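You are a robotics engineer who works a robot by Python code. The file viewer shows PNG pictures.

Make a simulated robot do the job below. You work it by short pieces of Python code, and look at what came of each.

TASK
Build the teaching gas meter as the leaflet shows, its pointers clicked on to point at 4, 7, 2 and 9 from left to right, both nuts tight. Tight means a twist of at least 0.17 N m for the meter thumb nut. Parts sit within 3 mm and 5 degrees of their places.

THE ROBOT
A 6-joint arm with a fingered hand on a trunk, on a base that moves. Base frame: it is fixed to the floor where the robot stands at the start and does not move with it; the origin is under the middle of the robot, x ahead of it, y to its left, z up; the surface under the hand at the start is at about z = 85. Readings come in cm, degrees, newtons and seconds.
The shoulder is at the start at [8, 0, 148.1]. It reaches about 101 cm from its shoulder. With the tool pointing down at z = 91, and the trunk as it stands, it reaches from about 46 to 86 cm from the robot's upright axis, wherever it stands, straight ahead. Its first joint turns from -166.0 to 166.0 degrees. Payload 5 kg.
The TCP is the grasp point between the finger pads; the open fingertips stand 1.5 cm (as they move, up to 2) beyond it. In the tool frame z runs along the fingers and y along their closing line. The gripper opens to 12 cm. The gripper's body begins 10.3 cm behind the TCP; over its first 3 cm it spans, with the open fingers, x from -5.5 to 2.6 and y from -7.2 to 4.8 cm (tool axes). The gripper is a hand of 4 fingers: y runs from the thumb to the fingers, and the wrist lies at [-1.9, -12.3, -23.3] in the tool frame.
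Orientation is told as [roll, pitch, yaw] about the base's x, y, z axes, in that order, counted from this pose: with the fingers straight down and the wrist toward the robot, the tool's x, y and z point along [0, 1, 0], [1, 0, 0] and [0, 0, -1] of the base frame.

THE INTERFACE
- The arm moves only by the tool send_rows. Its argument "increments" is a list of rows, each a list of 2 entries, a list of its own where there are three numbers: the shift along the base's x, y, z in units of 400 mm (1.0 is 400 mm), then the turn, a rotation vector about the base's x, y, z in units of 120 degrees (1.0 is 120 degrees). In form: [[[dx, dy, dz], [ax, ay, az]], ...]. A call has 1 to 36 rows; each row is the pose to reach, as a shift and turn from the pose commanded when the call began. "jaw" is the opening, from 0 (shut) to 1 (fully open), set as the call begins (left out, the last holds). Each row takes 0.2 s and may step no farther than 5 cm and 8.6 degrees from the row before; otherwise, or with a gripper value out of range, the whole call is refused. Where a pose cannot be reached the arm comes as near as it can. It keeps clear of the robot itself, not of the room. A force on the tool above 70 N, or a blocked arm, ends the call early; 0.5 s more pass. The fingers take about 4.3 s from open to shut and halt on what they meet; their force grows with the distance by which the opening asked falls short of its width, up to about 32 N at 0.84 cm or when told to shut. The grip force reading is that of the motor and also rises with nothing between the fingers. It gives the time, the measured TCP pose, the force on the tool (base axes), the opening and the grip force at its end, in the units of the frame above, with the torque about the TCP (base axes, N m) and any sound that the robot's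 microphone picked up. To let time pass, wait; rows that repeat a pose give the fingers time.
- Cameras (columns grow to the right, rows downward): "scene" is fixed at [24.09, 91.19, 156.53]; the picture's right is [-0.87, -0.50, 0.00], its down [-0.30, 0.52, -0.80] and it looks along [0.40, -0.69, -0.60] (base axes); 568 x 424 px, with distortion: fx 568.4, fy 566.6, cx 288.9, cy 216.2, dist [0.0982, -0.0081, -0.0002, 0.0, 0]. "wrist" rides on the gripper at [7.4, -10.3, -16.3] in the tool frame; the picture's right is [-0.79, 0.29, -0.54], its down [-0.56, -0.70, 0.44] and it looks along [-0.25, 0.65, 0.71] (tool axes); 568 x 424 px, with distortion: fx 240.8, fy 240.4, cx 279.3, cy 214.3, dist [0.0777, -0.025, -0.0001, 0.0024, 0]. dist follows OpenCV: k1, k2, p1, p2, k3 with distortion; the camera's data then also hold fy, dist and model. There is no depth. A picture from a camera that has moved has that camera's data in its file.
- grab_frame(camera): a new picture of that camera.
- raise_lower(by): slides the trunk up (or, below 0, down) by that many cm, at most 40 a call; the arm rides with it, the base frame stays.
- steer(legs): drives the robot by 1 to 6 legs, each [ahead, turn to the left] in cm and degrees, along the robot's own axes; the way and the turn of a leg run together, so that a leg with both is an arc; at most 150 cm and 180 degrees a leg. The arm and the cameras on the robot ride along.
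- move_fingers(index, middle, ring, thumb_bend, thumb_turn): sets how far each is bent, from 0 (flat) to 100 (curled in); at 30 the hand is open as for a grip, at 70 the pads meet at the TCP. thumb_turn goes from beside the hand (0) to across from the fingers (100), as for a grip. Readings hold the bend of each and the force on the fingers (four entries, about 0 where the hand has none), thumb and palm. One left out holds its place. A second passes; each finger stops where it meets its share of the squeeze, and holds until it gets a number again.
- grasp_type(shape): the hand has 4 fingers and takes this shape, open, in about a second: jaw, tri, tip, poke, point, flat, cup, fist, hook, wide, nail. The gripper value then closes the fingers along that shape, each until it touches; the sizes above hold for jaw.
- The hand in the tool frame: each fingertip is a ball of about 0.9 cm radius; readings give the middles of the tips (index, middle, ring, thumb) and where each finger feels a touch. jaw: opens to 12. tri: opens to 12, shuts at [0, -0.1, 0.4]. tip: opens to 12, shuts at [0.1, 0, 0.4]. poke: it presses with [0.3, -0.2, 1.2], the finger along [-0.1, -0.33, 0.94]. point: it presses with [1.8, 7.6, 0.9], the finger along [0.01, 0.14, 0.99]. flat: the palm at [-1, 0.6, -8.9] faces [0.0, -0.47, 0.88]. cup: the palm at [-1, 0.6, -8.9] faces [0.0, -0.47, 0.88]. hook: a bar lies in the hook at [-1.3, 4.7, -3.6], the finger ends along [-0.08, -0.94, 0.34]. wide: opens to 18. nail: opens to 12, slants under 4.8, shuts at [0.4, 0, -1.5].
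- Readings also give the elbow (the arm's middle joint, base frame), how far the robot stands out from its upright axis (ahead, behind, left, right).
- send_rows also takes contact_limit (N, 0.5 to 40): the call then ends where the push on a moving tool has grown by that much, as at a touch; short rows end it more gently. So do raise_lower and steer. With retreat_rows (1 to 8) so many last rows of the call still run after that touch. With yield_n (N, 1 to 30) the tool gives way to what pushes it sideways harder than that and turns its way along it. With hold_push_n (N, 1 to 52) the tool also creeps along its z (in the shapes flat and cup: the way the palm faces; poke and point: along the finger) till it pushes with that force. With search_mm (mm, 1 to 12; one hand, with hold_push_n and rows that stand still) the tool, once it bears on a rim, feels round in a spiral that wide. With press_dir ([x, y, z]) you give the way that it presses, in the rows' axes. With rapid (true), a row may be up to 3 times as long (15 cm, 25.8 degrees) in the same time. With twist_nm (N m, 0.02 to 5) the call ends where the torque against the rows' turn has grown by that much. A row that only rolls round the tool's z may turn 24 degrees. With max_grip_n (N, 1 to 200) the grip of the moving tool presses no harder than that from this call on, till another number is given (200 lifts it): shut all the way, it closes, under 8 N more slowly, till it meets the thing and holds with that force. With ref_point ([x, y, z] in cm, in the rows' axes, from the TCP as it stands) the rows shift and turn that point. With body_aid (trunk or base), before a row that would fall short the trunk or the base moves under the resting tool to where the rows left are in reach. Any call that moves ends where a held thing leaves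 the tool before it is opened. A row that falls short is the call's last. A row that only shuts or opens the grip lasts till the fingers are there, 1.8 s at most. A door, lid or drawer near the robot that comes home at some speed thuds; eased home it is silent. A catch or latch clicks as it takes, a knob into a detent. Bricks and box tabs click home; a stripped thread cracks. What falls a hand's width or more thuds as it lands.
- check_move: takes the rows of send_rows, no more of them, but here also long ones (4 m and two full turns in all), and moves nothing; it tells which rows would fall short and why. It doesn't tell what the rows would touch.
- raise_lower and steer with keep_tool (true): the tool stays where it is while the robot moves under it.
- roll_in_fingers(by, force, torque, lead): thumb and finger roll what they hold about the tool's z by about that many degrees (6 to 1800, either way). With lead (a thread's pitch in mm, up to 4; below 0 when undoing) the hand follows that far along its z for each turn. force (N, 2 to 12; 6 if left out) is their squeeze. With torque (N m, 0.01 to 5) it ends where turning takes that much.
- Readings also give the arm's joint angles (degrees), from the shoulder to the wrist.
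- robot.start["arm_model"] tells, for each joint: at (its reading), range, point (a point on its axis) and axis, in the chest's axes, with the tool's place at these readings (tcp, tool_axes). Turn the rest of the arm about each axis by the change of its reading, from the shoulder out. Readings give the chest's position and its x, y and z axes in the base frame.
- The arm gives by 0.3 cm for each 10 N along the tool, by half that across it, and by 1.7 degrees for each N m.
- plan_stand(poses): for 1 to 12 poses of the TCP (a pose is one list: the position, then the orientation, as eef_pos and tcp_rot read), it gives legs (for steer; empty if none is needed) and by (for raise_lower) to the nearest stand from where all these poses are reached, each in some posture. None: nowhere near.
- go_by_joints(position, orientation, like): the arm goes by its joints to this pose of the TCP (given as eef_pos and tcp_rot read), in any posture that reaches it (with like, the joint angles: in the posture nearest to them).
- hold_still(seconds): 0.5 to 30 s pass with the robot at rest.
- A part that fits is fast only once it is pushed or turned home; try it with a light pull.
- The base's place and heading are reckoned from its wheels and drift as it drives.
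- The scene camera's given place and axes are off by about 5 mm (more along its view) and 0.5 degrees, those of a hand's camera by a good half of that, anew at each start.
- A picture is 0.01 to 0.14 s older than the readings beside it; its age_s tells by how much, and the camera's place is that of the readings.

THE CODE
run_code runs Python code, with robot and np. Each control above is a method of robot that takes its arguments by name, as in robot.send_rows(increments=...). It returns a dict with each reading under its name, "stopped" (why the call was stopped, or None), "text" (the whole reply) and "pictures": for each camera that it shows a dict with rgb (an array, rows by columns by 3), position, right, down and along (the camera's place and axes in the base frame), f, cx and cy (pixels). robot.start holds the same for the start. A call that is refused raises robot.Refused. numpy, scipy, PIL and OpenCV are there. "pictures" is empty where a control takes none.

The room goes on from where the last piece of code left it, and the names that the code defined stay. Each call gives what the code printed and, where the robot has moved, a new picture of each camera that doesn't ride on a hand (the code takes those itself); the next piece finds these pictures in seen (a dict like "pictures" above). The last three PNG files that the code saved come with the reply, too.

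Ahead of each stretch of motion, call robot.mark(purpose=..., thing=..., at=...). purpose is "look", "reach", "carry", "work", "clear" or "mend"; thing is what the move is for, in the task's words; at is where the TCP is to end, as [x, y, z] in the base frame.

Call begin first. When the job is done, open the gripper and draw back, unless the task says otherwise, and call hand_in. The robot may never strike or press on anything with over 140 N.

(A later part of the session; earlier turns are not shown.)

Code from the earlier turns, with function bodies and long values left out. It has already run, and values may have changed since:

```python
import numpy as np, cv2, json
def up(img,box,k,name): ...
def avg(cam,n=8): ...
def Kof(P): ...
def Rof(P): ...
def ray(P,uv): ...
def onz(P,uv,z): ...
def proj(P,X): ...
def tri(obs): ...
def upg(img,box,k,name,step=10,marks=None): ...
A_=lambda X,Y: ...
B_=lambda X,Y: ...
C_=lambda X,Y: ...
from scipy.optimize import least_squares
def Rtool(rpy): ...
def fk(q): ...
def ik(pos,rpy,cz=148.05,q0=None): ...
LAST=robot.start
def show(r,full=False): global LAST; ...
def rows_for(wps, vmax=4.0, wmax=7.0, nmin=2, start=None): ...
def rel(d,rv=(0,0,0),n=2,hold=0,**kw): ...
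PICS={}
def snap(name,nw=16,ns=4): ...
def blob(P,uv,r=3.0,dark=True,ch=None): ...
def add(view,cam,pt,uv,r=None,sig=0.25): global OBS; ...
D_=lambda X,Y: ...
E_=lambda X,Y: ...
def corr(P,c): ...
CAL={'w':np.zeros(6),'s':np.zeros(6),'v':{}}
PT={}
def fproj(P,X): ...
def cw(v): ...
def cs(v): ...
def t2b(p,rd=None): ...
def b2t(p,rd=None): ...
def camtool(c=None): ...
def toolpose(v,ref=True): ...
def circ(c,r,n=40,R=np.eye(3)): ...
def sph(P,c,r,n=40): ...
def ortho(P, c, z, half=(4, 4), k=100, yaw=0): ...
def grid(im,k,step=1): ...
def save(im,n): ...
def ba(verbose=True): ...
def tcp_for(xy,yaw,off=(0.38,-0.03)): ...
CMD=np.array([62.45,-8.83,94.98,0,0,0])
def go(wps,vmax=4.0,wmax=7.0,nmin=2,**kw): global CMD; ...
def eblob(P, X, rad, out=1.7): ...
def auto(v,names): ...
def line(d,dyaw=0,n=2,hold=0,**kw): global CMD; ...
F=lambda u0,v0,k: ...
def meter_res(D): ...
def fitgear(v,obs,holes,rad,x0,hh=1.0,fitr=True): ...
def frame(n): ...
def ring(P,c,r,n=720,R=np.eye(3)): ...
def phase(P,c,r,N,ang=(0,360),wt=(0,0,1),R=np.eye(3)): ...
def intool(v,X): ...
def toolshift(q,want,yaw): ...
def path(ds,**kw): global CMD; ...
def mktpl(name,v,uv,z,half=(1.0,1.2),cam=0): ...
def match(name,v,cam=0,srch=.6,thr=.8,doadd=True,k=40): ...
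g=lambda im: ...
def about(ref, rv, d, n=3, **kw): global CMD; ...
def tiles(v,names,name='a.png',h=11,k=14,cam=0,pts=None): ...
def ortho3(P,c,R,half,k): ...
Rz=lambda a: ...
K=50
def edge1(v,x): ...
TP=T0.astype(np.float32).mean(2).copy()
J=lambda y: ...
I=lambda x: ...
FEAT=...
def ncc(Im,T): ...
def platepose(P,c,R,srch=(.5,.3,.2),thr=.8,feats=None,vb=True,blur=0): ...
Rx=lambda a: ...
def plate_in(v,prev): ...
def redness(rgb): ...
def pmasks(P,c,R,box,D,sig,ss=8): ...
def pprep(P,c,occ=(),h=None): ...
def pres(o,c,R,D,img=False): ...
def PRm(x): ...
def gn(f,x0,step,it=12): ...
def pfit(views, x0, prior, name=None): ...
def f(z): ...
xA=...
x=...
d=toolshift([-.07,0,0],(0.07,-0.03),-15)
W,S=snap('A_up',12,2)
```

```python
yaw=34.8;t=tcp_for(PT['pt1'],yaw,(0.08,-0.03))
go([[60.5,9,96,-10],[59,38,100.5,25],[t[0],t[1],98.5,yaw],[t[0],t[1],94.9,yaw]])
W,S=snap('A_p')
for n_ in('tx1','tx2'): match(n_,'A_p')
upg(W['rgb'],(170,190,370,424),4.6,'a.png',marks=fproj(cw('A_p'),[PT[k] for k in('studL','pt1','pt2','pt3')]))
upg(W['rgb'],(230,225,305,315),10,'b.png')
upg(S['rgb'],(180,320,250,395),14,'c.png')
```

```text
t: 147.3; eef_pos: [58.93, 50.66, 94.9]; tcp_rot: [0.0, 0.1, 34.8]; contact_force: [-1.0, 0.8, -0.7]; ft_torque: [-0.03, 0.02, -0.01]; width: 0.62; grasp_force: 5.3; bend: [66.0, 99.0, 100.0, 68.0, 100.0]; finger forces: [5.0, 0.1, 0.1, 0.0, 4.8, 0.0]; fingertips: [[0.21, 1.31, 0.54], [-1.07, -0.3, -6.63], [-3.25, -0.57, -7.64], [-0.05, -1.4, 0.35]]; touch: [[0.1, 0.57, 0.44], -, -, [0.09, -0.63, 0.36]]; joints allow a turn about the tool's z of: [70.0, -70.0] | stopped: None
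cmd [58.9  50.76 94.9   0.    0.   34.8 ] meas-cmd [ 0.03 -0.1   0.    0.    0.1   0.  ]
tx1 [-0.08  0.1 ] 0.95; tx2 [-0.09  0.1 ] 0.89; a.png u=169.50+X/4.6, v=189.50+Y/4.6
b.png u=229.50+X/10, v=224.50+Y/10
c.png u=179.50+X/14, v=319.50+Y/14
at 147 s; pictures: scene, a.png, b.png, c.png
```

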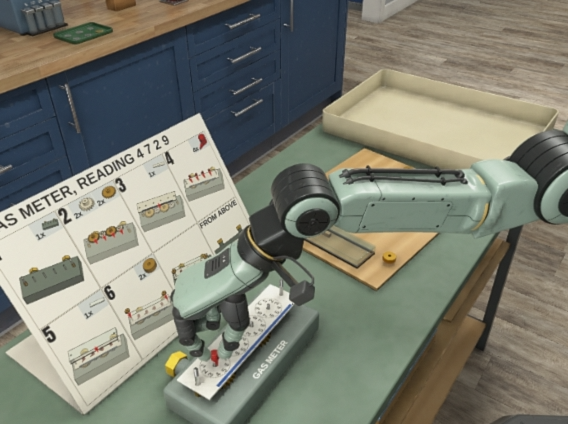

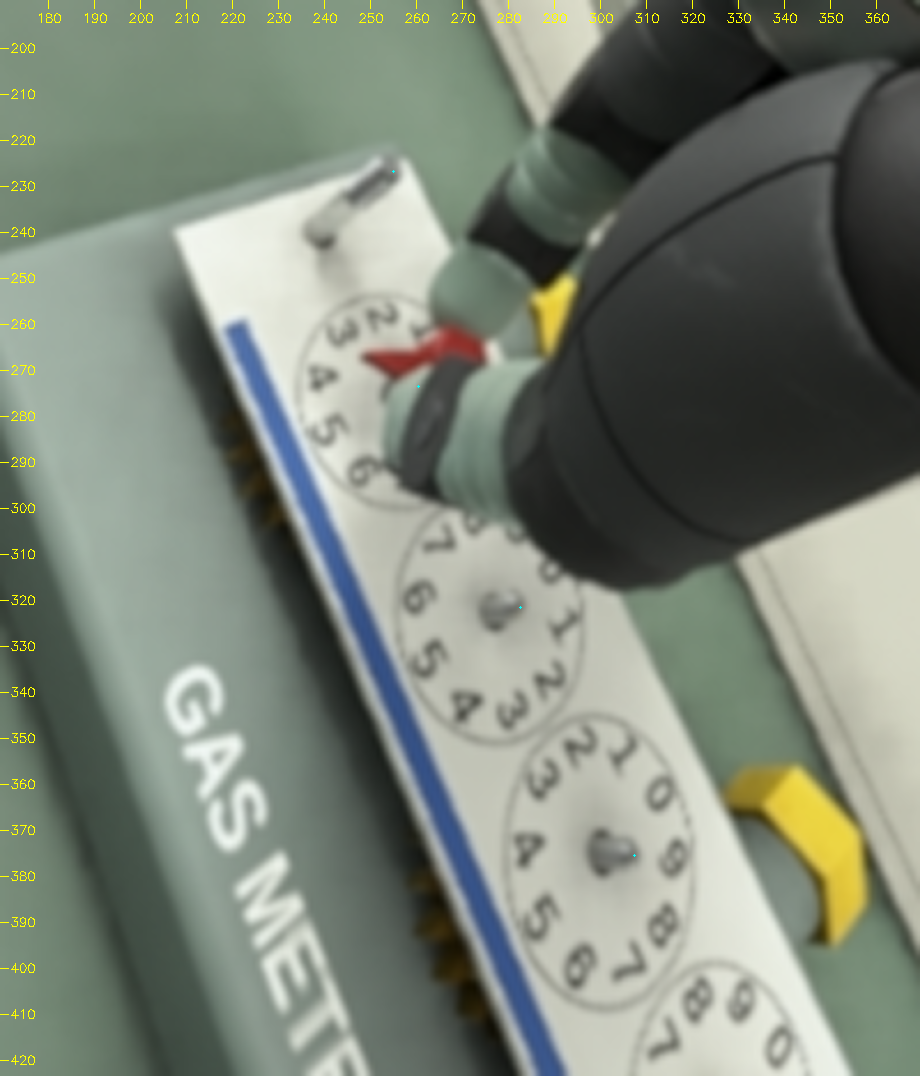

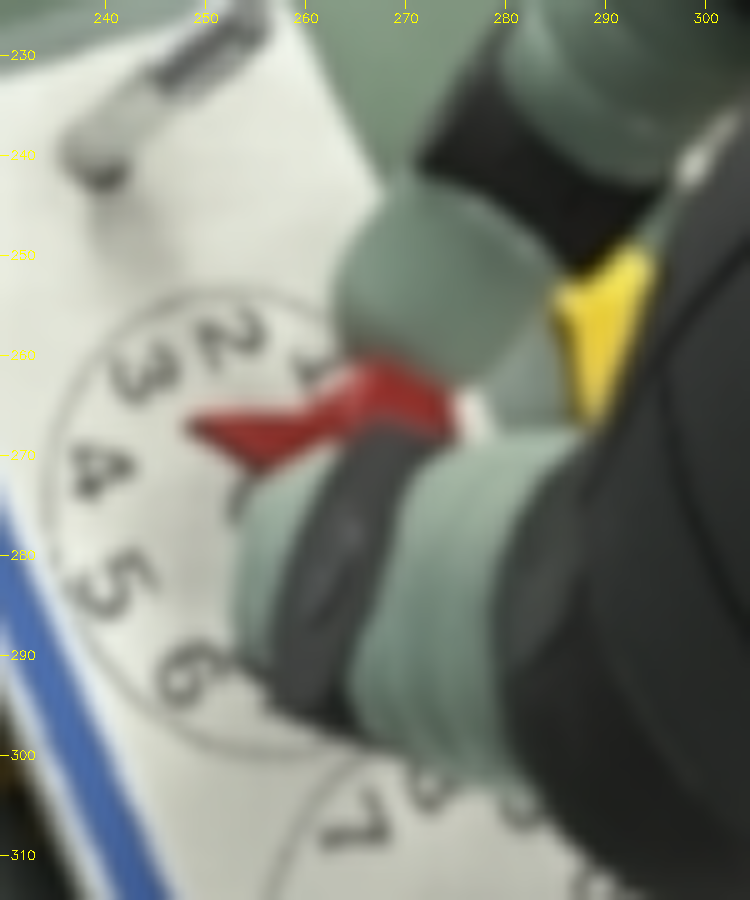

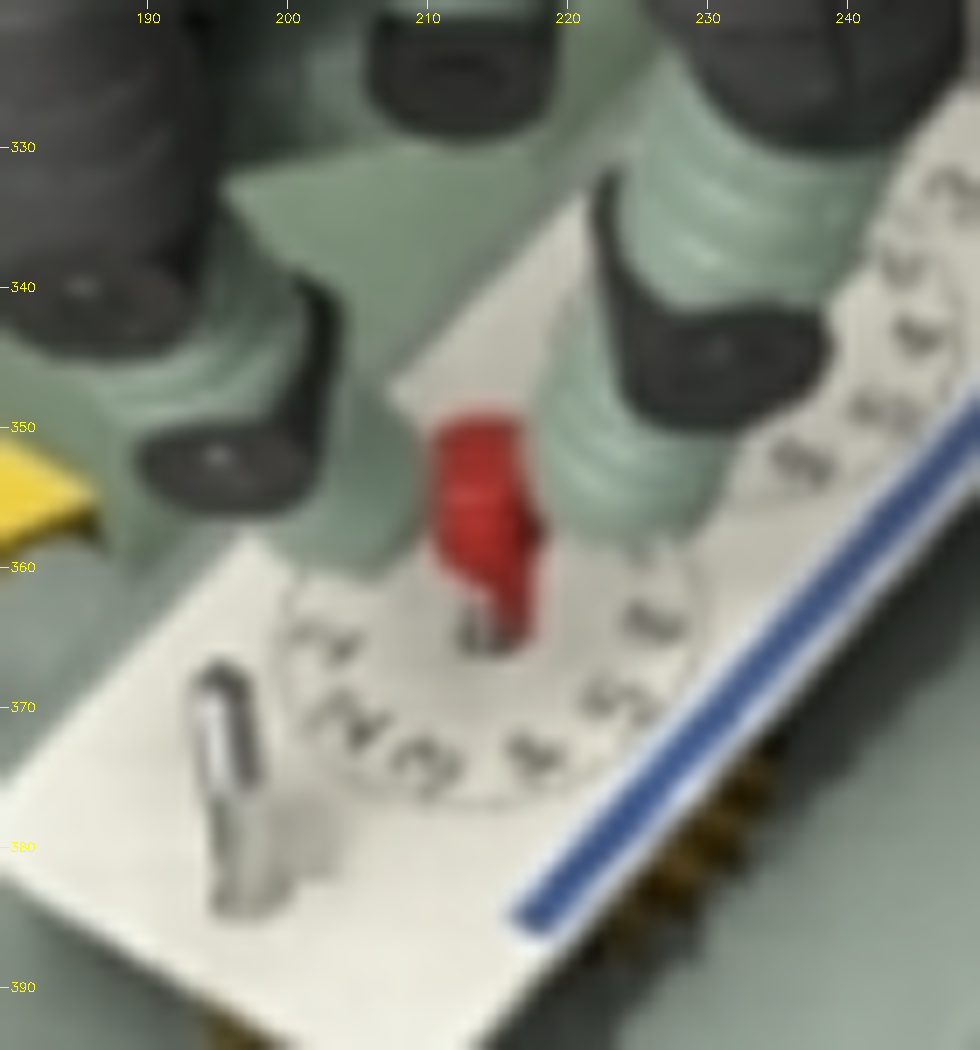

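```python
def platefeat(P,c,R,s=.4,thr=.85,blur=0):
    TT=cv2.GaussianBlur(TP,(0,0),blur) if blur else TP;X=[];U=[]
    for (x,y),(hx,hy) in FEAT[2:]:
        T=TT[I(x+hx):I(x+hx)+int(round(2*hx*K)),J(y+hy):J(y+hy)+int(round(2*hy*K))]
        x=4-(I(x+hx)+T.shape[0]/2)/K;y=12.5-(J(y+hy)+T.shape[1]/2)/K
        p=c+R@[x,y,0];Im=ortho3(P,p,R,(hx+s,hy+s),K).astype(np.float32).mean(2);m,di,dj=ncc(Im,T)
        if m>thr: X.append([x,y,0]);U.append(fproj(P,p+R@[-di/K,-dj/K,0])[0])
    return np.array(X),np.array(U)
add('A_p',0,'studL',F(169.5,189.5,4.6)(391,168),None,.6)
ba(False)
mc=(PT['colL']+PT['colR'])/2;u=PT['colL']-PT['colR'];MY=np.degrees(np.arctan2(u[1],u[0]))-90
c0=mc+[0,0,.27];ob=[(cw('A_p'),)+platefeat(cw('A_p'),c0,Rz(MY)),(cs('A_hi'),)+platefeat(cs('A_hi'),c0,Rz(MY),thr=.6,blur=2)]
r=least_squares(lambda z:np.concatenate([(fproj(P,z[:3]+X@Rz(z[3]).T)-U).ravel() for P,X,U in ob]),np.r_[c0,MY],loss='soft_l1',f_scale=.2)
print(mc,MY,r.x,[len(o[1]) for o in ob],np.median(np.abs(r.fun)));cPM=r.x[:3];PMY=r.x[3];RPM=Rz(PMY)
def locate(v,txs=('tx1','tx2','tx3')):
    P=cw(v);X,U=platefeat(P,cPM,RPM);X=list(cPM+X@RPM.T) if len(X) else [];U=list(U);n0=len(X)
    for n_ in txs:
        d=match(n_,v,doadd=False,thr=.85)
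        if d is not None: X.append(PT[n_]);U.append(fproj(P,PT[n_]+d)[0])
    f=lambda z:np.r_[((fproj(corr(PICS[v][0],CAL['w']+z),X)-U)/.12).ravel(),z/[.1,.1,.1,.12,.12,.12]]
    r=least_squares(f,np.zeros(6),loss='soft_l1',f_scale=1.5);CAL['v'][v]=r.x
    print('\nloc',v,n0,len(X),r.x.round(2),'res',(.12*np.median(np.abs(r.fun[:-6]))).round(2),'tcp',toolpose(v)[0].round(2))
locate('A_p')
def redocc(P,c,dil=0):
    return []
thumbW=[(250,278),(254,271.3),(260,268.7),(266,265.5),(272,265.8),(276,266.5),(300,265),(300,310),(248,310)]
p,R=toolpose('A_p');x0=np.r_[p+R@[.08,-.03,1.5],141.3,0,0]
x=pfit([(cw('A_p'),[thumbW]),(cs('A_p'),[[(215.8,346),(215.8,353.5),(218.5,356.5),(225,356),(225,346)],[(210.8,346),(210.8,353),(204,353),(204,346)]])],x0,[.3,.3,.1,6,4,4],'a.png')
print('to pin',(PT['pt1']-x[:3]).round(2),'tool',intool('A_p',x[:3]).round(2),'want',PMY+144)
```

```text
w [ 0.46 -0.05  0.22 -0.3  -0.04  0.2 ] sd [0.05 0.05 0.08 0.11 0.11 0.07] s [ 0.6  -0.39 -0.26 -0.21  0.21  0.48] cost 60.9 n 161
[58.50999068 44.21261431 91.44571928] -2.6409696689915023 [58.54630243 44.14871172 91.80114517 -2.6349571 ] [9, 18] 0.059836273303233156
tx1 [ 0. -0.] 0.95; tx2 [-0.  0.] 0.89; tx3 no 0.34; 
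loc A_p 9 11 [ 0.07  0.04  0.   -0.03 -0.06  0.06] res 0.06 tcp [58.78 50.79 94.98]
ptr [ 58.68  50.79  93.51 139.72  -1.93  -5.44] sd [0.01 0.02 0.02 0.85 1.06 1.49] rms 11.5
to pin [ 0.13  0.02 -0.9 ] tool [ 0.05 -0.08  1.47] want 141.3650428989298
at 147 s; pictures: a.png
```

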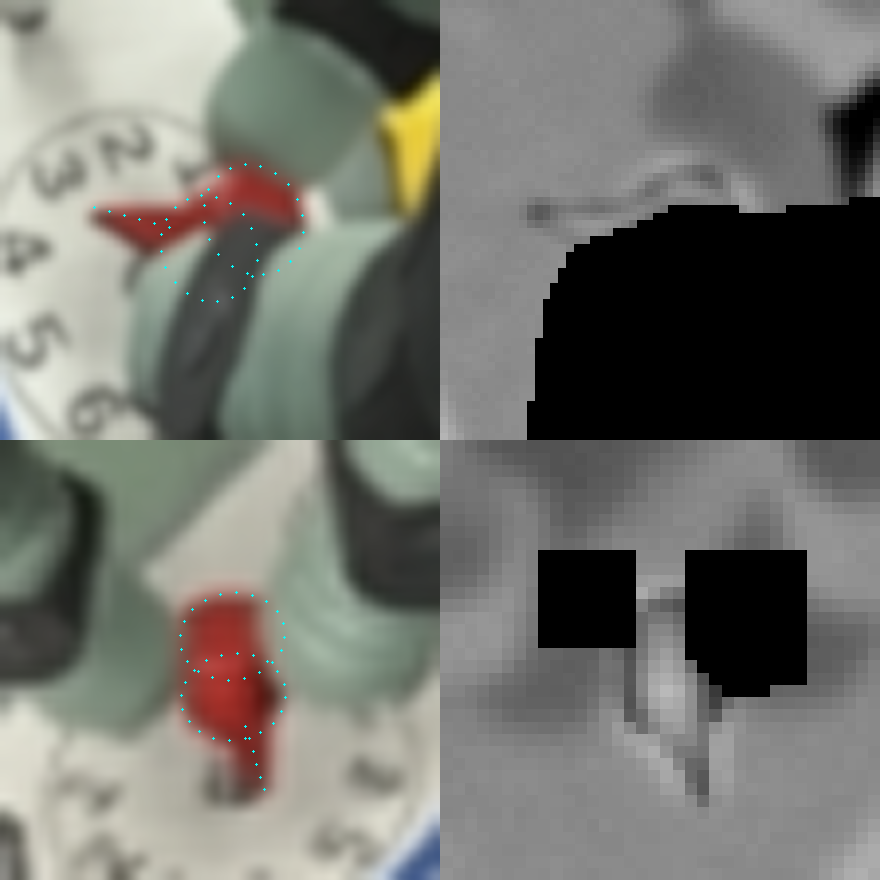

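```python
robot.mark(purpose='work',thing='pointer',at=[CMD[0]+.12,CMD[1],93.2])
zs=[.2,.5,.7,.85,1.0,1.15,1.3,1.42,1.54,1.66,1.78,1.9]
r=path([[.12,.01,-z,1.2] for z in zs],contact_limit=5)
W,S=snap('A_in',12,2)
locate('A_in')
upg(W['rgb'],(220,215,305,315),9,'b.png')
upg(S['rgb'],(180,320,250,395),12,'c.png')
```

```text
t: 150.3; eef_pos: [58.88, 50.69, 93.31]; tcp_rot: [0.0, -0.1, 35.8]; contact_force: [0.5, -0.5, 1.1]; ft_torque: [-0.03, 0.01, 0.04]; width: 0.62; grasp_force: 5.2; bend: [66.0, 99.0, 100.0, 68.0, 100.0]; finger forces: [5.4, 0.0, 0.0, 0.1, 5.3, 0.0]; fingertips: [[0.21, 1.31, 0.54], [-1.07, -0.3, -6.63], [-3.25, -0.57, -7.64], [-0.05, -1.4, 0.35]]; touch: [[0.1, 0.57, 0.52], -, -, [0.06, -0.59, 0.37]]; joints allow a turn about the tool's z of: [60.0, -60.0]; heard: snap; stopped in row 12: the force on the tool changed by as much as was asked; the commanded pose now lies on the row's line, as far along as the tool got | stopped: stopped in row 12: the force on the tool changed by as much as was asked; the commanded pose now lies on the row's line, as far along as the tool got
cmd [59.02 50.77 93.31  0.    0.   36.  ] meas-cmd [-0.14 -0.08  0.    0.   -0.1  -0.2 ]
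tx1 [-0.05  0.08] 0.95; tx2 [-0.07  0.09] 0.88; tx3 no 0.21; 
loc A_in 7 9 [ 0.04  0.04 -0.01 -0.03 -0.04  0.15] res 0.05 tcp [58.87 50.78 93.44]
b.png u=219.50+X/9, v=214.50+Y/9
c.png u=179.50+X/12, v=319.50+Y/12
at 150 s; pictures: scene, b.png, c.png
```

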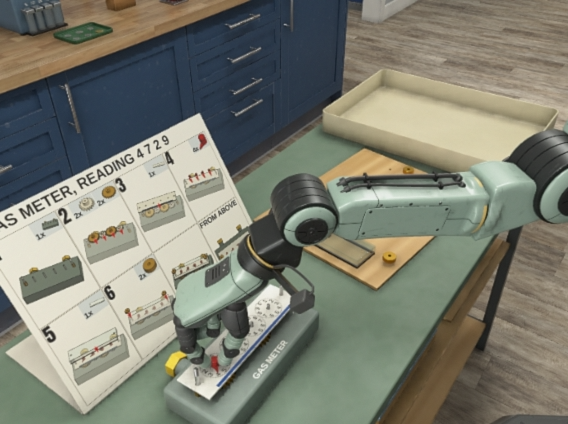

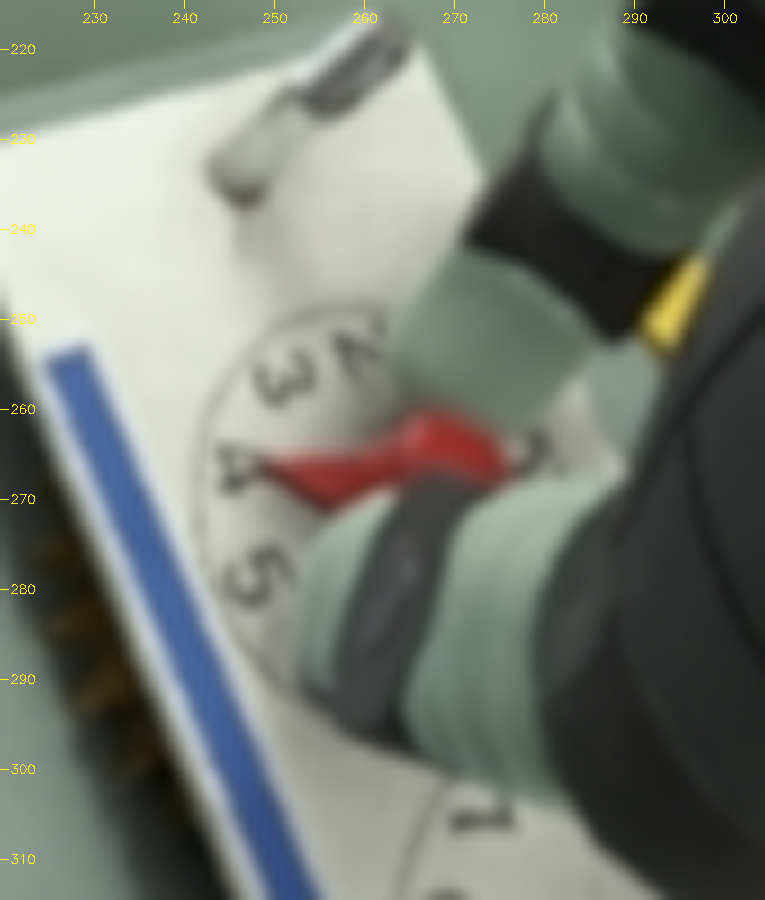

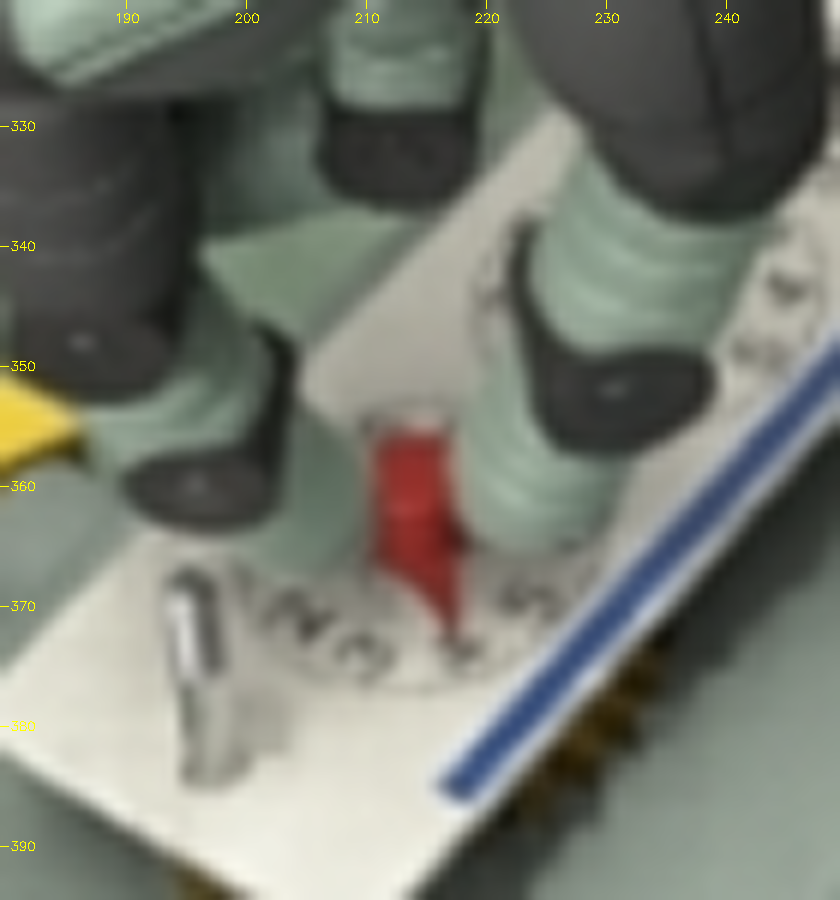

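```python
r=path([[0,0,z,0] for z in (.06,.12,.12,.12,.12)])
W,S=snap('A_pull',12,2);locate('A_pull')
def pcheck(v,i,ang,name='a.png',occs=True):
    views=[(cw(v),[thumbW])]
    x=pfit(views,np.r_[PT['pt%d'%i][:2],91.95,ang,0,0],[.015,.015,.3,8,.1,.1],name);print('want',round(ang,1));return x
x=pcheck('A_in',1,PMY+144);x=pcheck('A_pull',1,PMY+144)
```

```text
t: 151.4; eef_pos: [58.89, 50.68, 93.32]; tcp_rot: [0.0, -0.1, 35.8]; contact_force: [-0.3, -1.3, 0.3]; mean force: [0.0, -0.25, 1.27]; ft_torque: [-0.02, 0.02, 0.0]; width: 0.63; grasp_force: 4.7; bend: [66.0, 99.0, 100.0, 68.0, 100.0]; finger forces: [5.4, 0.0, 0.0, 0.0, 5.5, 0.0]; fingertips: [[0.21, 1.31, 0.54], [-1.07, -0.3, -6.63], [-3.25, -0.57, -7.64], [-0.05, -1.4, 0.35]]; touch: [[0.11, 0.54, 0.47], -, -, [0.04, -0.57, 0.36]]; joints allow a turn about the tool's z of: [60.0, -60.0] | stopped: None
cmd [59.02 50.77 93.43  0.    0.   36.  ] meas-cmd [-0.13 -0.09 -0.11  0.   -0.1  -0.2 ]
tx1 [-0.06  0.08] 0.95; tx2 [-0.07  0.08] 0.88; tx3 no 0.21; 
loc A_pull 7 9 [ 0.04  0.04 -0.01 -0.04 -0.04  0.15] res 0.06 tcp [58.87 50.78 93.46]
ptr [ 5.8820e+01  5.0810e+01  9.1890e+01  1.4136e+02  1.0000e-02 -0.0000e+00] sd [0.01 0.01 0.02 0.65 0.1  0.1 ] rms 8.7
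want 141.4
ptr [ 5.8810e+01  5.0810e+01  9.1900e+01  1.4168e+02  1.0000e-02 -0.0000e+00] sd [0.01 0.01 0.02 0.62 0.1  0.1 ] rms 8.7
want 141.4
at 151 s; pictures: scene, a.png
```

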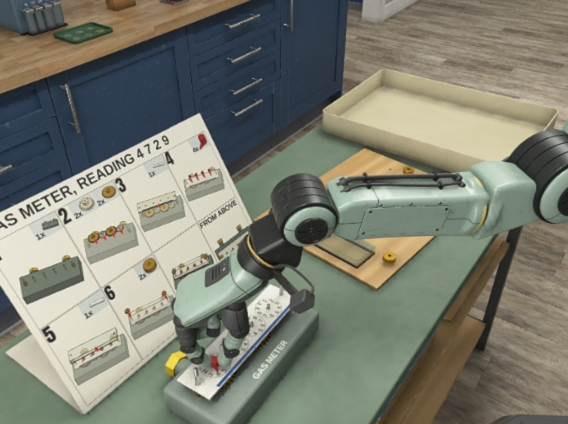

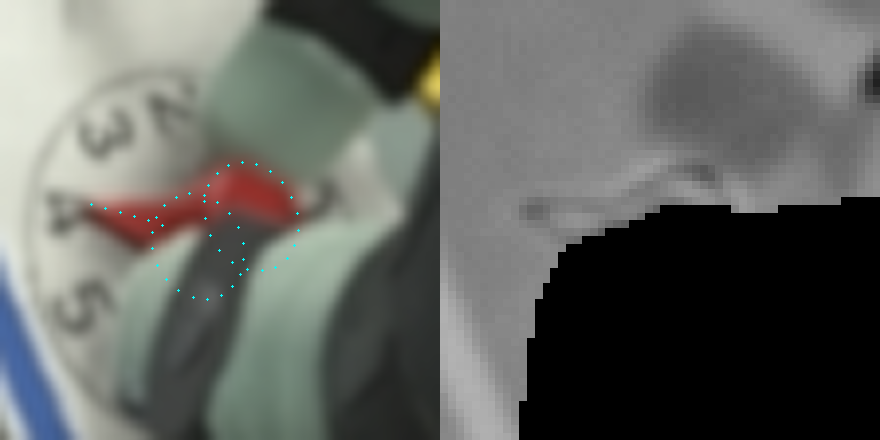

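```python
np.set_printoptions(suppress=True)
r=path([[0,0,z,0] for z in (.08,.16,.16,.16,.16)])
W,S=snap('A_pull',12,2);locate('A_pull');x=pcheck('A_pull',1,PMY+144,None)
```

```text
t: 152.5; eef_pos: [58.97, 50.76, 93.42]; tcp_rot: [-0.1, -0.1, 35.8]; contact_force: [0.9, -0.1, -1.5]; mean force: [-0.1, -0.36, -1.1]; ft_torque: [0.0, -0.02, 0.02]; width: 0.62; grasp_force: 5.3; bend: [66.0, 99.0, 100.0, 68.0, 100.0]; finger forces: [4.9, 0.0, 0.1, 0.1, 5.0, 0.0]; fingertips: [[0.21, 1.31, 0.54], [-1.07, -0.3, -6.63], [-3.25, -0.57, -7.64], [0.13, -1.42, 0.29]]; touch: [[0.14, 0.59, 0.48], -, -, [0.07, -0.68, 0.5]]; joints allow a turn about the tool's z of: [60.0, -60.0] | stopped: None
cmd [59.02 50.77 93.59  0.    0.   36.  ] meas-cmd [-0.05 -0.01 -0.17 -0.1  -0.1  -0.2 ]
tx1 [ 0.08 -0.11] 0.94; tx2 [ 0.07 -0.12] 0.88; tx3 no 0.24; 
loc A_pull 7 9 [-0.05  0.    0.03 -0.05  0.02  0.1 ] res 0.05 tcp [58.87 50.77 93.54]
ptr [ 58.82  50.81  91.89 141.7    0.01  -0.  ] sd [0.01 0.01 0.02 0.64 0.1  0.1 ] rms 8.9
want 141.4
at 153 s; pictures: scene
```

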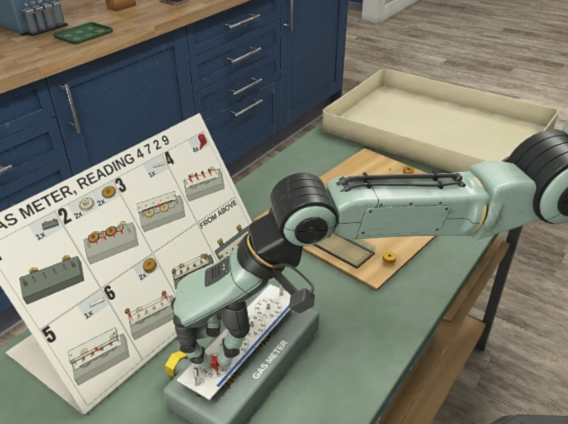

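```python
P=cs('start');d=ray(P,[(440,146.5),(505,165.5)]);
for v,pts in(('g3_hi',[E_(801,620),E_(802,840)]),('start',[E_(735,605),E_(712,845)])):
    Q=cw(v);e=ray(Q,pts);n_=np.cross(*e);print([(P['position']+dd*((Q['position']-P['position'])@n_)/(dd@n_)).round(1) for dd in d])
xD=pfit([(cw('pl_hi'),[]),(cs('start'),[])],np.r_[PT['ptrD'][:2],86.12,72,0,0],[.3,.3,.005,8,.05,.05])
xB=pfit([(cw('g4_hi'),[])],np.r_[PT['ptrB'][:2],86.12,7,0,0],[.3,.3,.005,8,.05,.05])
xC=pfit([(cw('g4_hi'),[])],np.r_[PT['ptrC'][:2],86.12,-52,0,0],[.3,.3,.005,8,.05,.05])
```

```text
[array([ 52. , -28.1,  90.6]), array([ 37.1, -27.3,  90.4])]
[array([ 51.8, -27.2,  91.1]), array([ 37. , -26.2,  91. ])]
ptr [ 41.71 -19.41  86.12  70.26  -0.02   0.  ] sd [0.   0.01 0.   0.44 0.05 0.05] rms 9.0
ptr [69.9   2.86 86.12  9.22 -0.01 -0.  ] sd [0.   0.   0.   0.28 0.05 0.05] rms 3.1
ptr [ 71.33   0.22  86.12 -55.29  -0.01  -0.  ] sd [0.01 0.   0.   0.4  0.05 0.05] rms 4.0
at 153 s; pictures: none, as the robot has not moved
```

```python
def ptr_release_and_go(xN,yaw,via):
    robot.mark(purpose='clear',thing='pointer',at=[CMD[0],CMD[1],CMD[2]])
    path([[0,0,0,0]]*2,jaw=2.3/12)
    t=tcp_for(xN,yaw,(0.07,-0.03))
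    robot.mark(purpose='reach',thing='pointer',at=[t[0],t[1],87.5])
    go([[CMD[0],CMD[1],98.5,CMD[5]]]+via+[[t[0],t[1],91.5,yaw],[t[0],t[1],89.1,yaw]],vmax=4.6,wmax=8.2)
ptr_release_and_go(xD,8,[[56,28,100,28],[45,-12,95,10]])
W,S=snap('D_hi')
thumbO=[(248,284),(254,277),(264,273.5),(290,273),(290,310),(240,310)]
x=pfit([(cw('D_hi'),[thumbO])],xD,[.3,.3,.005,5,.05,.05],'a.png');q=intool('D_hi',x[:3]);print(q,toolpose('D_hi')[0])
upg(W['rgb'],(0,0,568,424),2,'b.png',50)
x1=pfit([(cs('D_hi'),[])],np.r_[PT['pt1'][:2],91.9,141,0,0],[.05,.05,.3,8,.1,.1],'c.png')
```

```text
t: 154.5; eef_pos: [58.97, 50.77, 93.47]; tcp_rot: [0.0, -0.1, 35.8]; contact_force: [0.4, 0.1, -0.2]; mean force: [-0.13, -0.32, -0.25]; ft_torque: [-0.01, -0.02, 0.03]; width: 1.93; grasp_force: 0.1; bend: [61.0, 93.0, 95.0, 63.0, 100.0]; finger forces: [0.1, 0.0, 0.0, 0.0, 0.0, 0.0]; fingertips: [[0.07, 2.09, 0.64], [-1.19, -0.5, -5.53], [-3.33, -0.8, -6.61], [0.02, -2.25, 0.36]]; joints allow a turn about the tool's z of: [60.0, -60.0] | stopped: None
cmd [59.02 50.77 93.59  0.    0.   36.  ] meas-cmd [-0.05  0.   -0.12  0.   -0.1  -0.2 ]
t: 161.6; eef_pos: [41.55, -19.5, 89.1]; tcp_rot: [0.0, 0.3, 8.2]; contact_force: [0.7, 0.1, 0.3]; ft_torque: [0.0, -0.02, -0.01]; width: 1.93; grasp_force: 0.0; bend: [61.0, 93.0, 95.0, 63.0, 100.0]; finger forces: [0.0, 0.0, 0.1, 0.0, 0.0, 0.0]; fingertips: [[0.07, 2.09, 0.64], [-1.19, -0.5, -5.53], [-3.33, -0.8, -6.61], [0.02, -2.25, 0.36]]; joints allow a turn about the tool's z of: [130.0, -60.0] | stopped: None
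cmd [ 41.75 -19.47  89.1    0.     0.     8.  ] meas-cmd [-0.2  -0.03  0.    0.    0.3   0.2 ]
ptr [ 41.87 -19.35  86.12  70.26  -0.02   0.  ] sd [0.01 0.01 0.   0.66 0.05 0.05] rms 7.1
[0.05507171 0.17020837 3.14478422] [ 41.71296462 -19.42735884  89.26547131]
b.png u=-0.50+X/2, v=-0.50+Y/2
ptr [ 58.79  50.82  91.99 142.33  -0.01  -0.  ] sd [0.03 0.03 0.05 0.71 0.1  0.1 ] rms 8.6
at 162 s; pictures: scene, a.png, b.png, c.png
```

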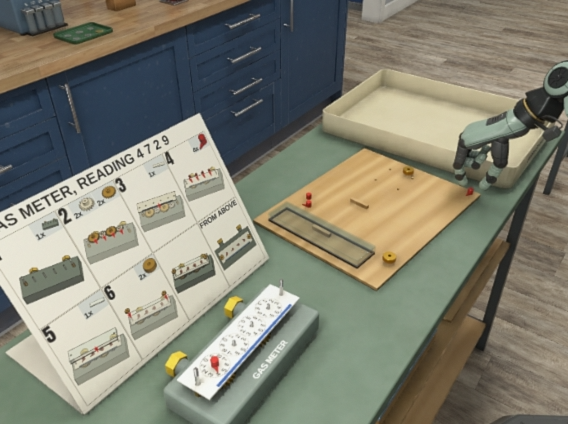

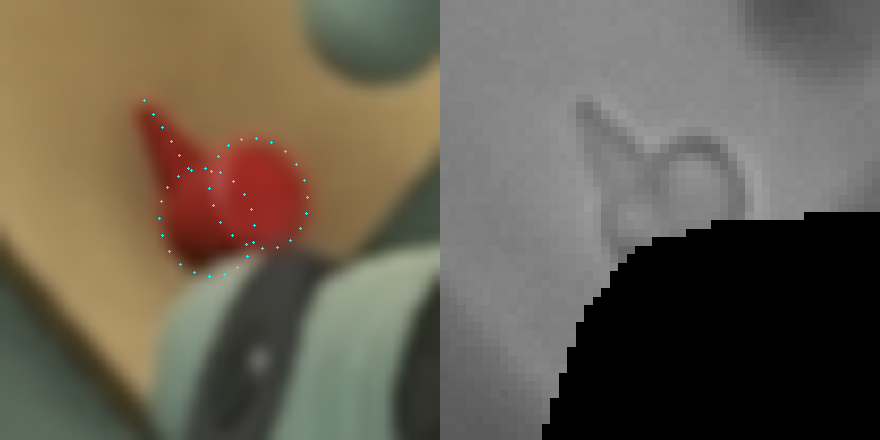

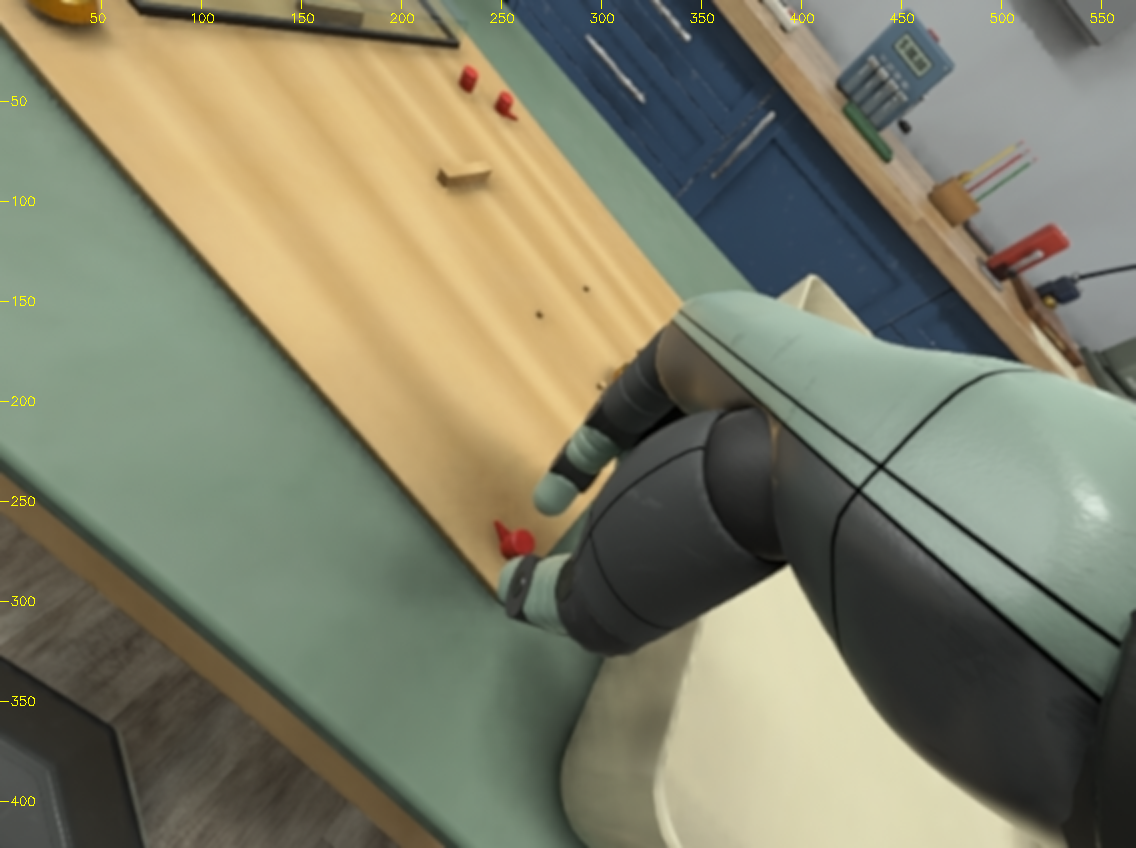

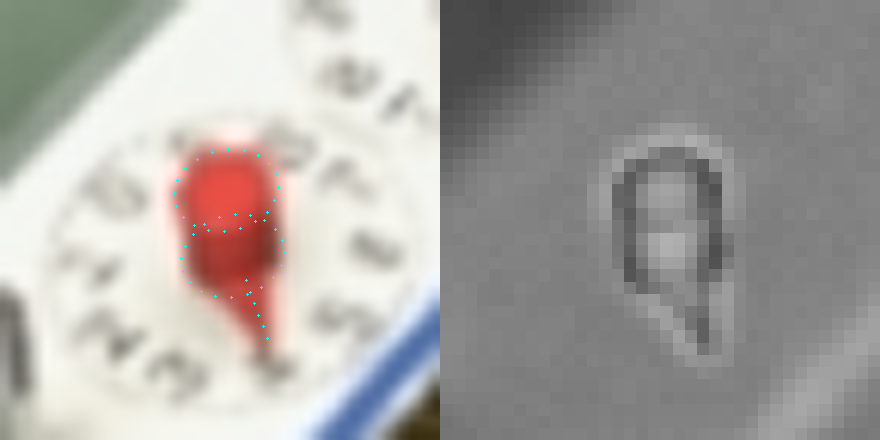

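```python
def atdepth(q,z):
    o=camtool()['position'];return o+(np.array(q)-o)*(z-o[2])/(q[2]-o[2])
def ptr_pick(tag,q,xN):
    yaw=CMD[5];h=(CMD[2]+LAST['eef_pos'][2]+toolpose(tag+'_hi')[0][2])/3-86.08
    d=toolshift(atdepth(q,h),(0.07,-0.03),yaw);g=h-1.5
    r=path([[d[0],d[1],-z,0] for z in np.r_[g*.2,g*.5,g*.75,g-.15+.12*np.arange(7)]],contact_limit=2.5)
    W,S=snap(tag+'_lo',12,2)
    x=pfit([(cw(tag+'_lo'),[thumbO])],xN,[.3,.3,.005,5,.05,.05]);q=atdepth(intool(tag+'_lo',x[:3]),1.52);print('in tool',q)
    assert r['stopped'] and np.abs(q[:2]).max()<.35
    d=toolshift(q,(0.07,-0.03),yaw)
    if np.linalg.norm(d)<.05: d*=0
    r=path([[d[0],d[1],0.0,0]]*3,jaw=0,max_grip_n=5)
    W,S=snap(tag+'_grip',12,2)
    x=pfit([(cw(tag+'_grip'),[thumbW])],xN,[.3,.3,.005,8,.05,.05]);q=intool(tag+'_grip',x[:3]);al=x[3]-LAST['tcp_rot'][2];print('grip',atdepth(q,1.5),'alpha',al)
    upg(W['rgb'],(230,225,305,315),9,'b.png')
    return al
al=ptr_pick('D',q,xD)
```

```text
t: 163.6; eef_pos: [41.92, -19.47, 87.46]; tcp_rot: [-0.1, 0.2, 8.1]; contact_force: [-0.1, 0.3, -0.3]; ft_torque: [-0.01, 0.01, 0.01]; width: 2.31; grasp_force: 0.1; bend: [62.0, 93.0, 95.0, 63.0, 100.0]; finger forces: [0.0, 0.0, 0.0, 0.0, 0.0, 0.0]; fingertips: [[0.15, 2.0, 0.51], [-1.23, -0.4, -5.59], [-3.33, -0.8, -6.61], [0.02, -2.25, 0.36]]; joints allow a turn about the tool's z of: [130.0, -60.0]; stopped in row 8: the force on the tool changed by as much as was asked; the commanded pose now lies on the row's line, as far along as the tool got | stopped: stopped in row 8: the force on the tool changed by as much as was asked; the commanded pose now lies on the row's line, as far along as the tool got
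cmd [ 41.91 -19.44  87.46   0.     0.     8.  ] meas-cmd [ 0.01 -0.03  0.   -0.1   0.2   0.1 ]
ptr [ 41.65 -19.28  86.12  71.06  -0.02   0.  ] sd [0.01 0.01 0.   0.62 0.05 0.05] rms 7.1
in tool [ 0.09673031 -0.05948099  1.52      ]
t: 165.5; eef_pos: [41.93, -19.48, 87.48]; tcp_rot: [-0.1, 0.2, 8.1]; contact_force: [0.1, 0.2, 0.9]; mean force: [0.4, -0.22, 0.84]; ft_torque: [0.0, -0.02, 0.01]; width: 0.76; grasp_force: 5.1; bend: [66.0, 99.0, 100.0, 67.0, 100.0]; finger forces: [5.6, 0.0, 0.0, 0.0, 5.2, 0.0]; fingertips: [[0.28, 1.31, 0.46], [-1.02, -0.4, -6.68], [-3.29, -0.74, -7.54], [0.01, -1.25, 0.29]]; touch: [[0.17, 0.67, 0.56], -, -, [0.11, -0.53, 0.42]]; joints allow a turn about the tool's z of: [130.0, -60.0] | stopped: None
cmd [ 41.91 -19.44  87.46   0.     0.     8.  ] meas-cmd [ 0.02 -0.04  0.02 -0.1   0.2   0.1 ]
ptr [ 41.68 -19.22  86.12  70.62  -0.02   0.  ] sd [0.01 0.01 0.   0.73 0.05 0.05] rms 8.4
grip [ 0.17426719 -0.06018189  1.5       ] alpha 62.5152801288608
b.png u=229.50+X/9, v=224.50+Y/9
at 166 s; pictures: scene, b.png
```

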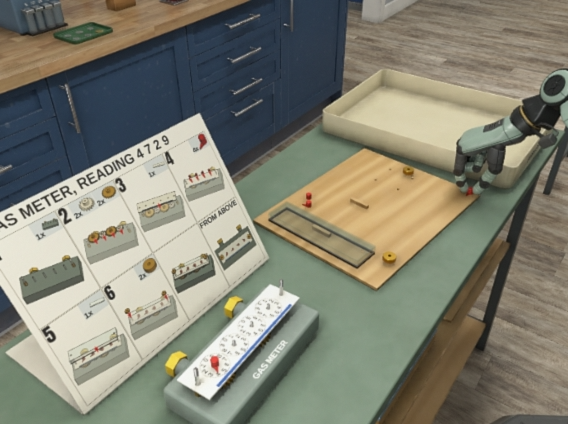

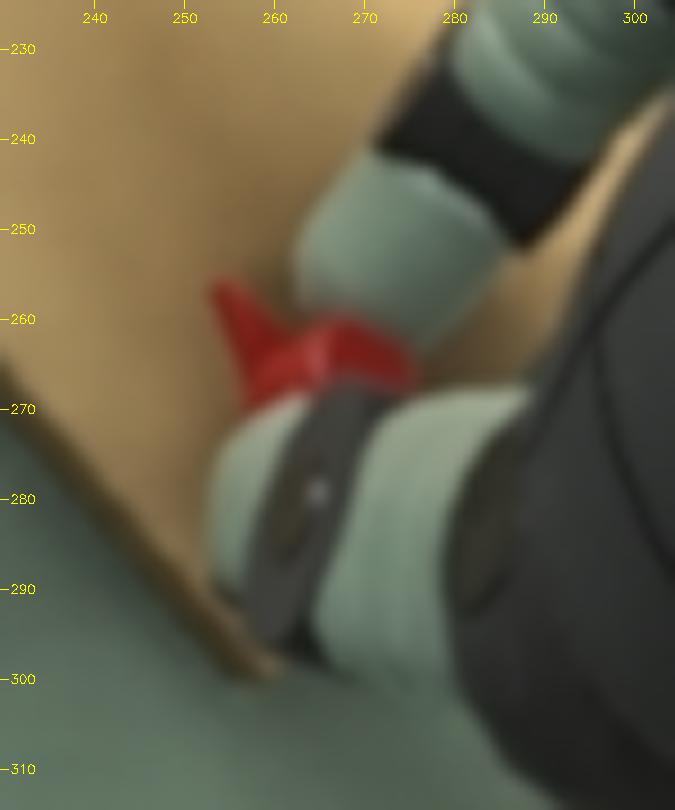

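```python
def socc(v,c):
    # finger balls hide parts of the hub in the scene picture
    P=cs(v);p,R=toolpose(v);o=[]
    for k,rr in((0,.88),(3,.98)):
        f=np.array(LAST['fingertips'][k]);f[1]=(intool(v,c)[1]+(1.38 if k==0 else -1.33));u=sph(P,p+R@f,rr,24);o.append(u)
    return o
def ptr_carry(tag,i,ang,al,via):
    yaw=ang-al;t=tcp_for(PT['pt%d'%i],yaw,(0.1,-0.08))
    robot.mark(purpose='carry',thing='pointer',at=[t[0],t[1],93.3])
    go([[CMD[0],CMD[1],90.5,CMD[5]]]+via+[[t[0],t[1],98.5,yaw],[t[0],t[1],94.8,yaw]],vmax=4.4,wmax=8.2)
    return ptr_meas(tag+'_p',i,ang)
def ptr_meas(v,i,ang,new=True):
    if new: snap(v)
    locate(v);p,R=toolpose(v);x0=np.r_[p+R@[.1,-.07,1.48],ang,0,0]
    x=pfit([(cw(v),[thumbW]),(cs(v),socc(v,x0[:3]))],x0,[.3,.3,.06,6,3,3],'a.png')
    print('to pin',(PT['pt%d'%i]-x[:3]).round(2),'tool',intool(v,x[:3]).round(2),'want',ang)
    x2=pfit([(cw(v),[thumbW])],x0,[.3,.3,.01,6,.5,.5]);print('wrist only: to pin',(PT['pt%d'%i]-x2[:3]).round(2))
    upg(PICS[v][0]['rgb'],(170,170,340,380),5,'b.png',marks=fproj(cw(v),[PT[k] for k in('studL','pt1','pt2','pt3','pt4')]))
    return x,x2
x,x2=ptr_carry('D',2,PMY+108,al,[[46,-8,96,12],[57,33,100.5,36]])
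```

```text
t: 173.0; eef_pos: [58.65, 46.25, 94.83]; tcp_rot: [-0.2, -0.1, 42.6]; contact_force: [-1.0, 0.4, 0.4]; ft_torque: [0.0, -0.02, -0.02]; width: 0.82; grasp_force: 4.6; bend: [66.0, 100.0, 100.0, 67.0, 100.0]; finger forces: [5.0, 0.0, 0.0, 0.0, 5.1, 0.1]; fingertips: [[0.28, 1.31, 0.46], [-1.09, -0.37, -6.69], [-3.29, -0.74, -7.54], [-0.07, -1.35, 0.37]]; touch: [[0.03, 0.61, 0.55], -, -, [0.12, -0.56, 0.4]]; joints allow a turn about the tool's z of: [90.0, -70.0] | stopped: None
cmd [58.74 46.39 94.8   0.    0.   42.85] meas-cmd [-0.09 -0.14  0.03 -0.2  -0.1  -0.25]
tx1 [-0.04  0.11] 0.94; tx2 [-0.05  0.1 ] 0.89; tx3 [-0.05  0.1 ] 0.95; 
loc D_p 8 11 [ 0.03  0.07  0.02  0.05 -0.07  0.08] res 0.04 tcp [58.57 46.35 94.99]
ptr [ 58.41  46.39  93.5  104.55  -1.95  -0.98] sd [0.02 0.01 0.02 1.02 1.02 1.64] rms 8.5
to pin [ 0.21  0.02 -0.9 ] tool [ 0.14 -0.1   1.48] want 105.3650428989298
ptr [ 58.39  46.41  93.51 105.33  -0.36  -0.  ] sd [0.01 0.01 0.01 0.88 0.47 0.49] rms 8.5
wrist only: to pin [ 0.22  0.   -0.91]
b.png u=169.50+X/5, v=169.50+Y/5
at 173 s; pictures: scene, a.png, b.png
```

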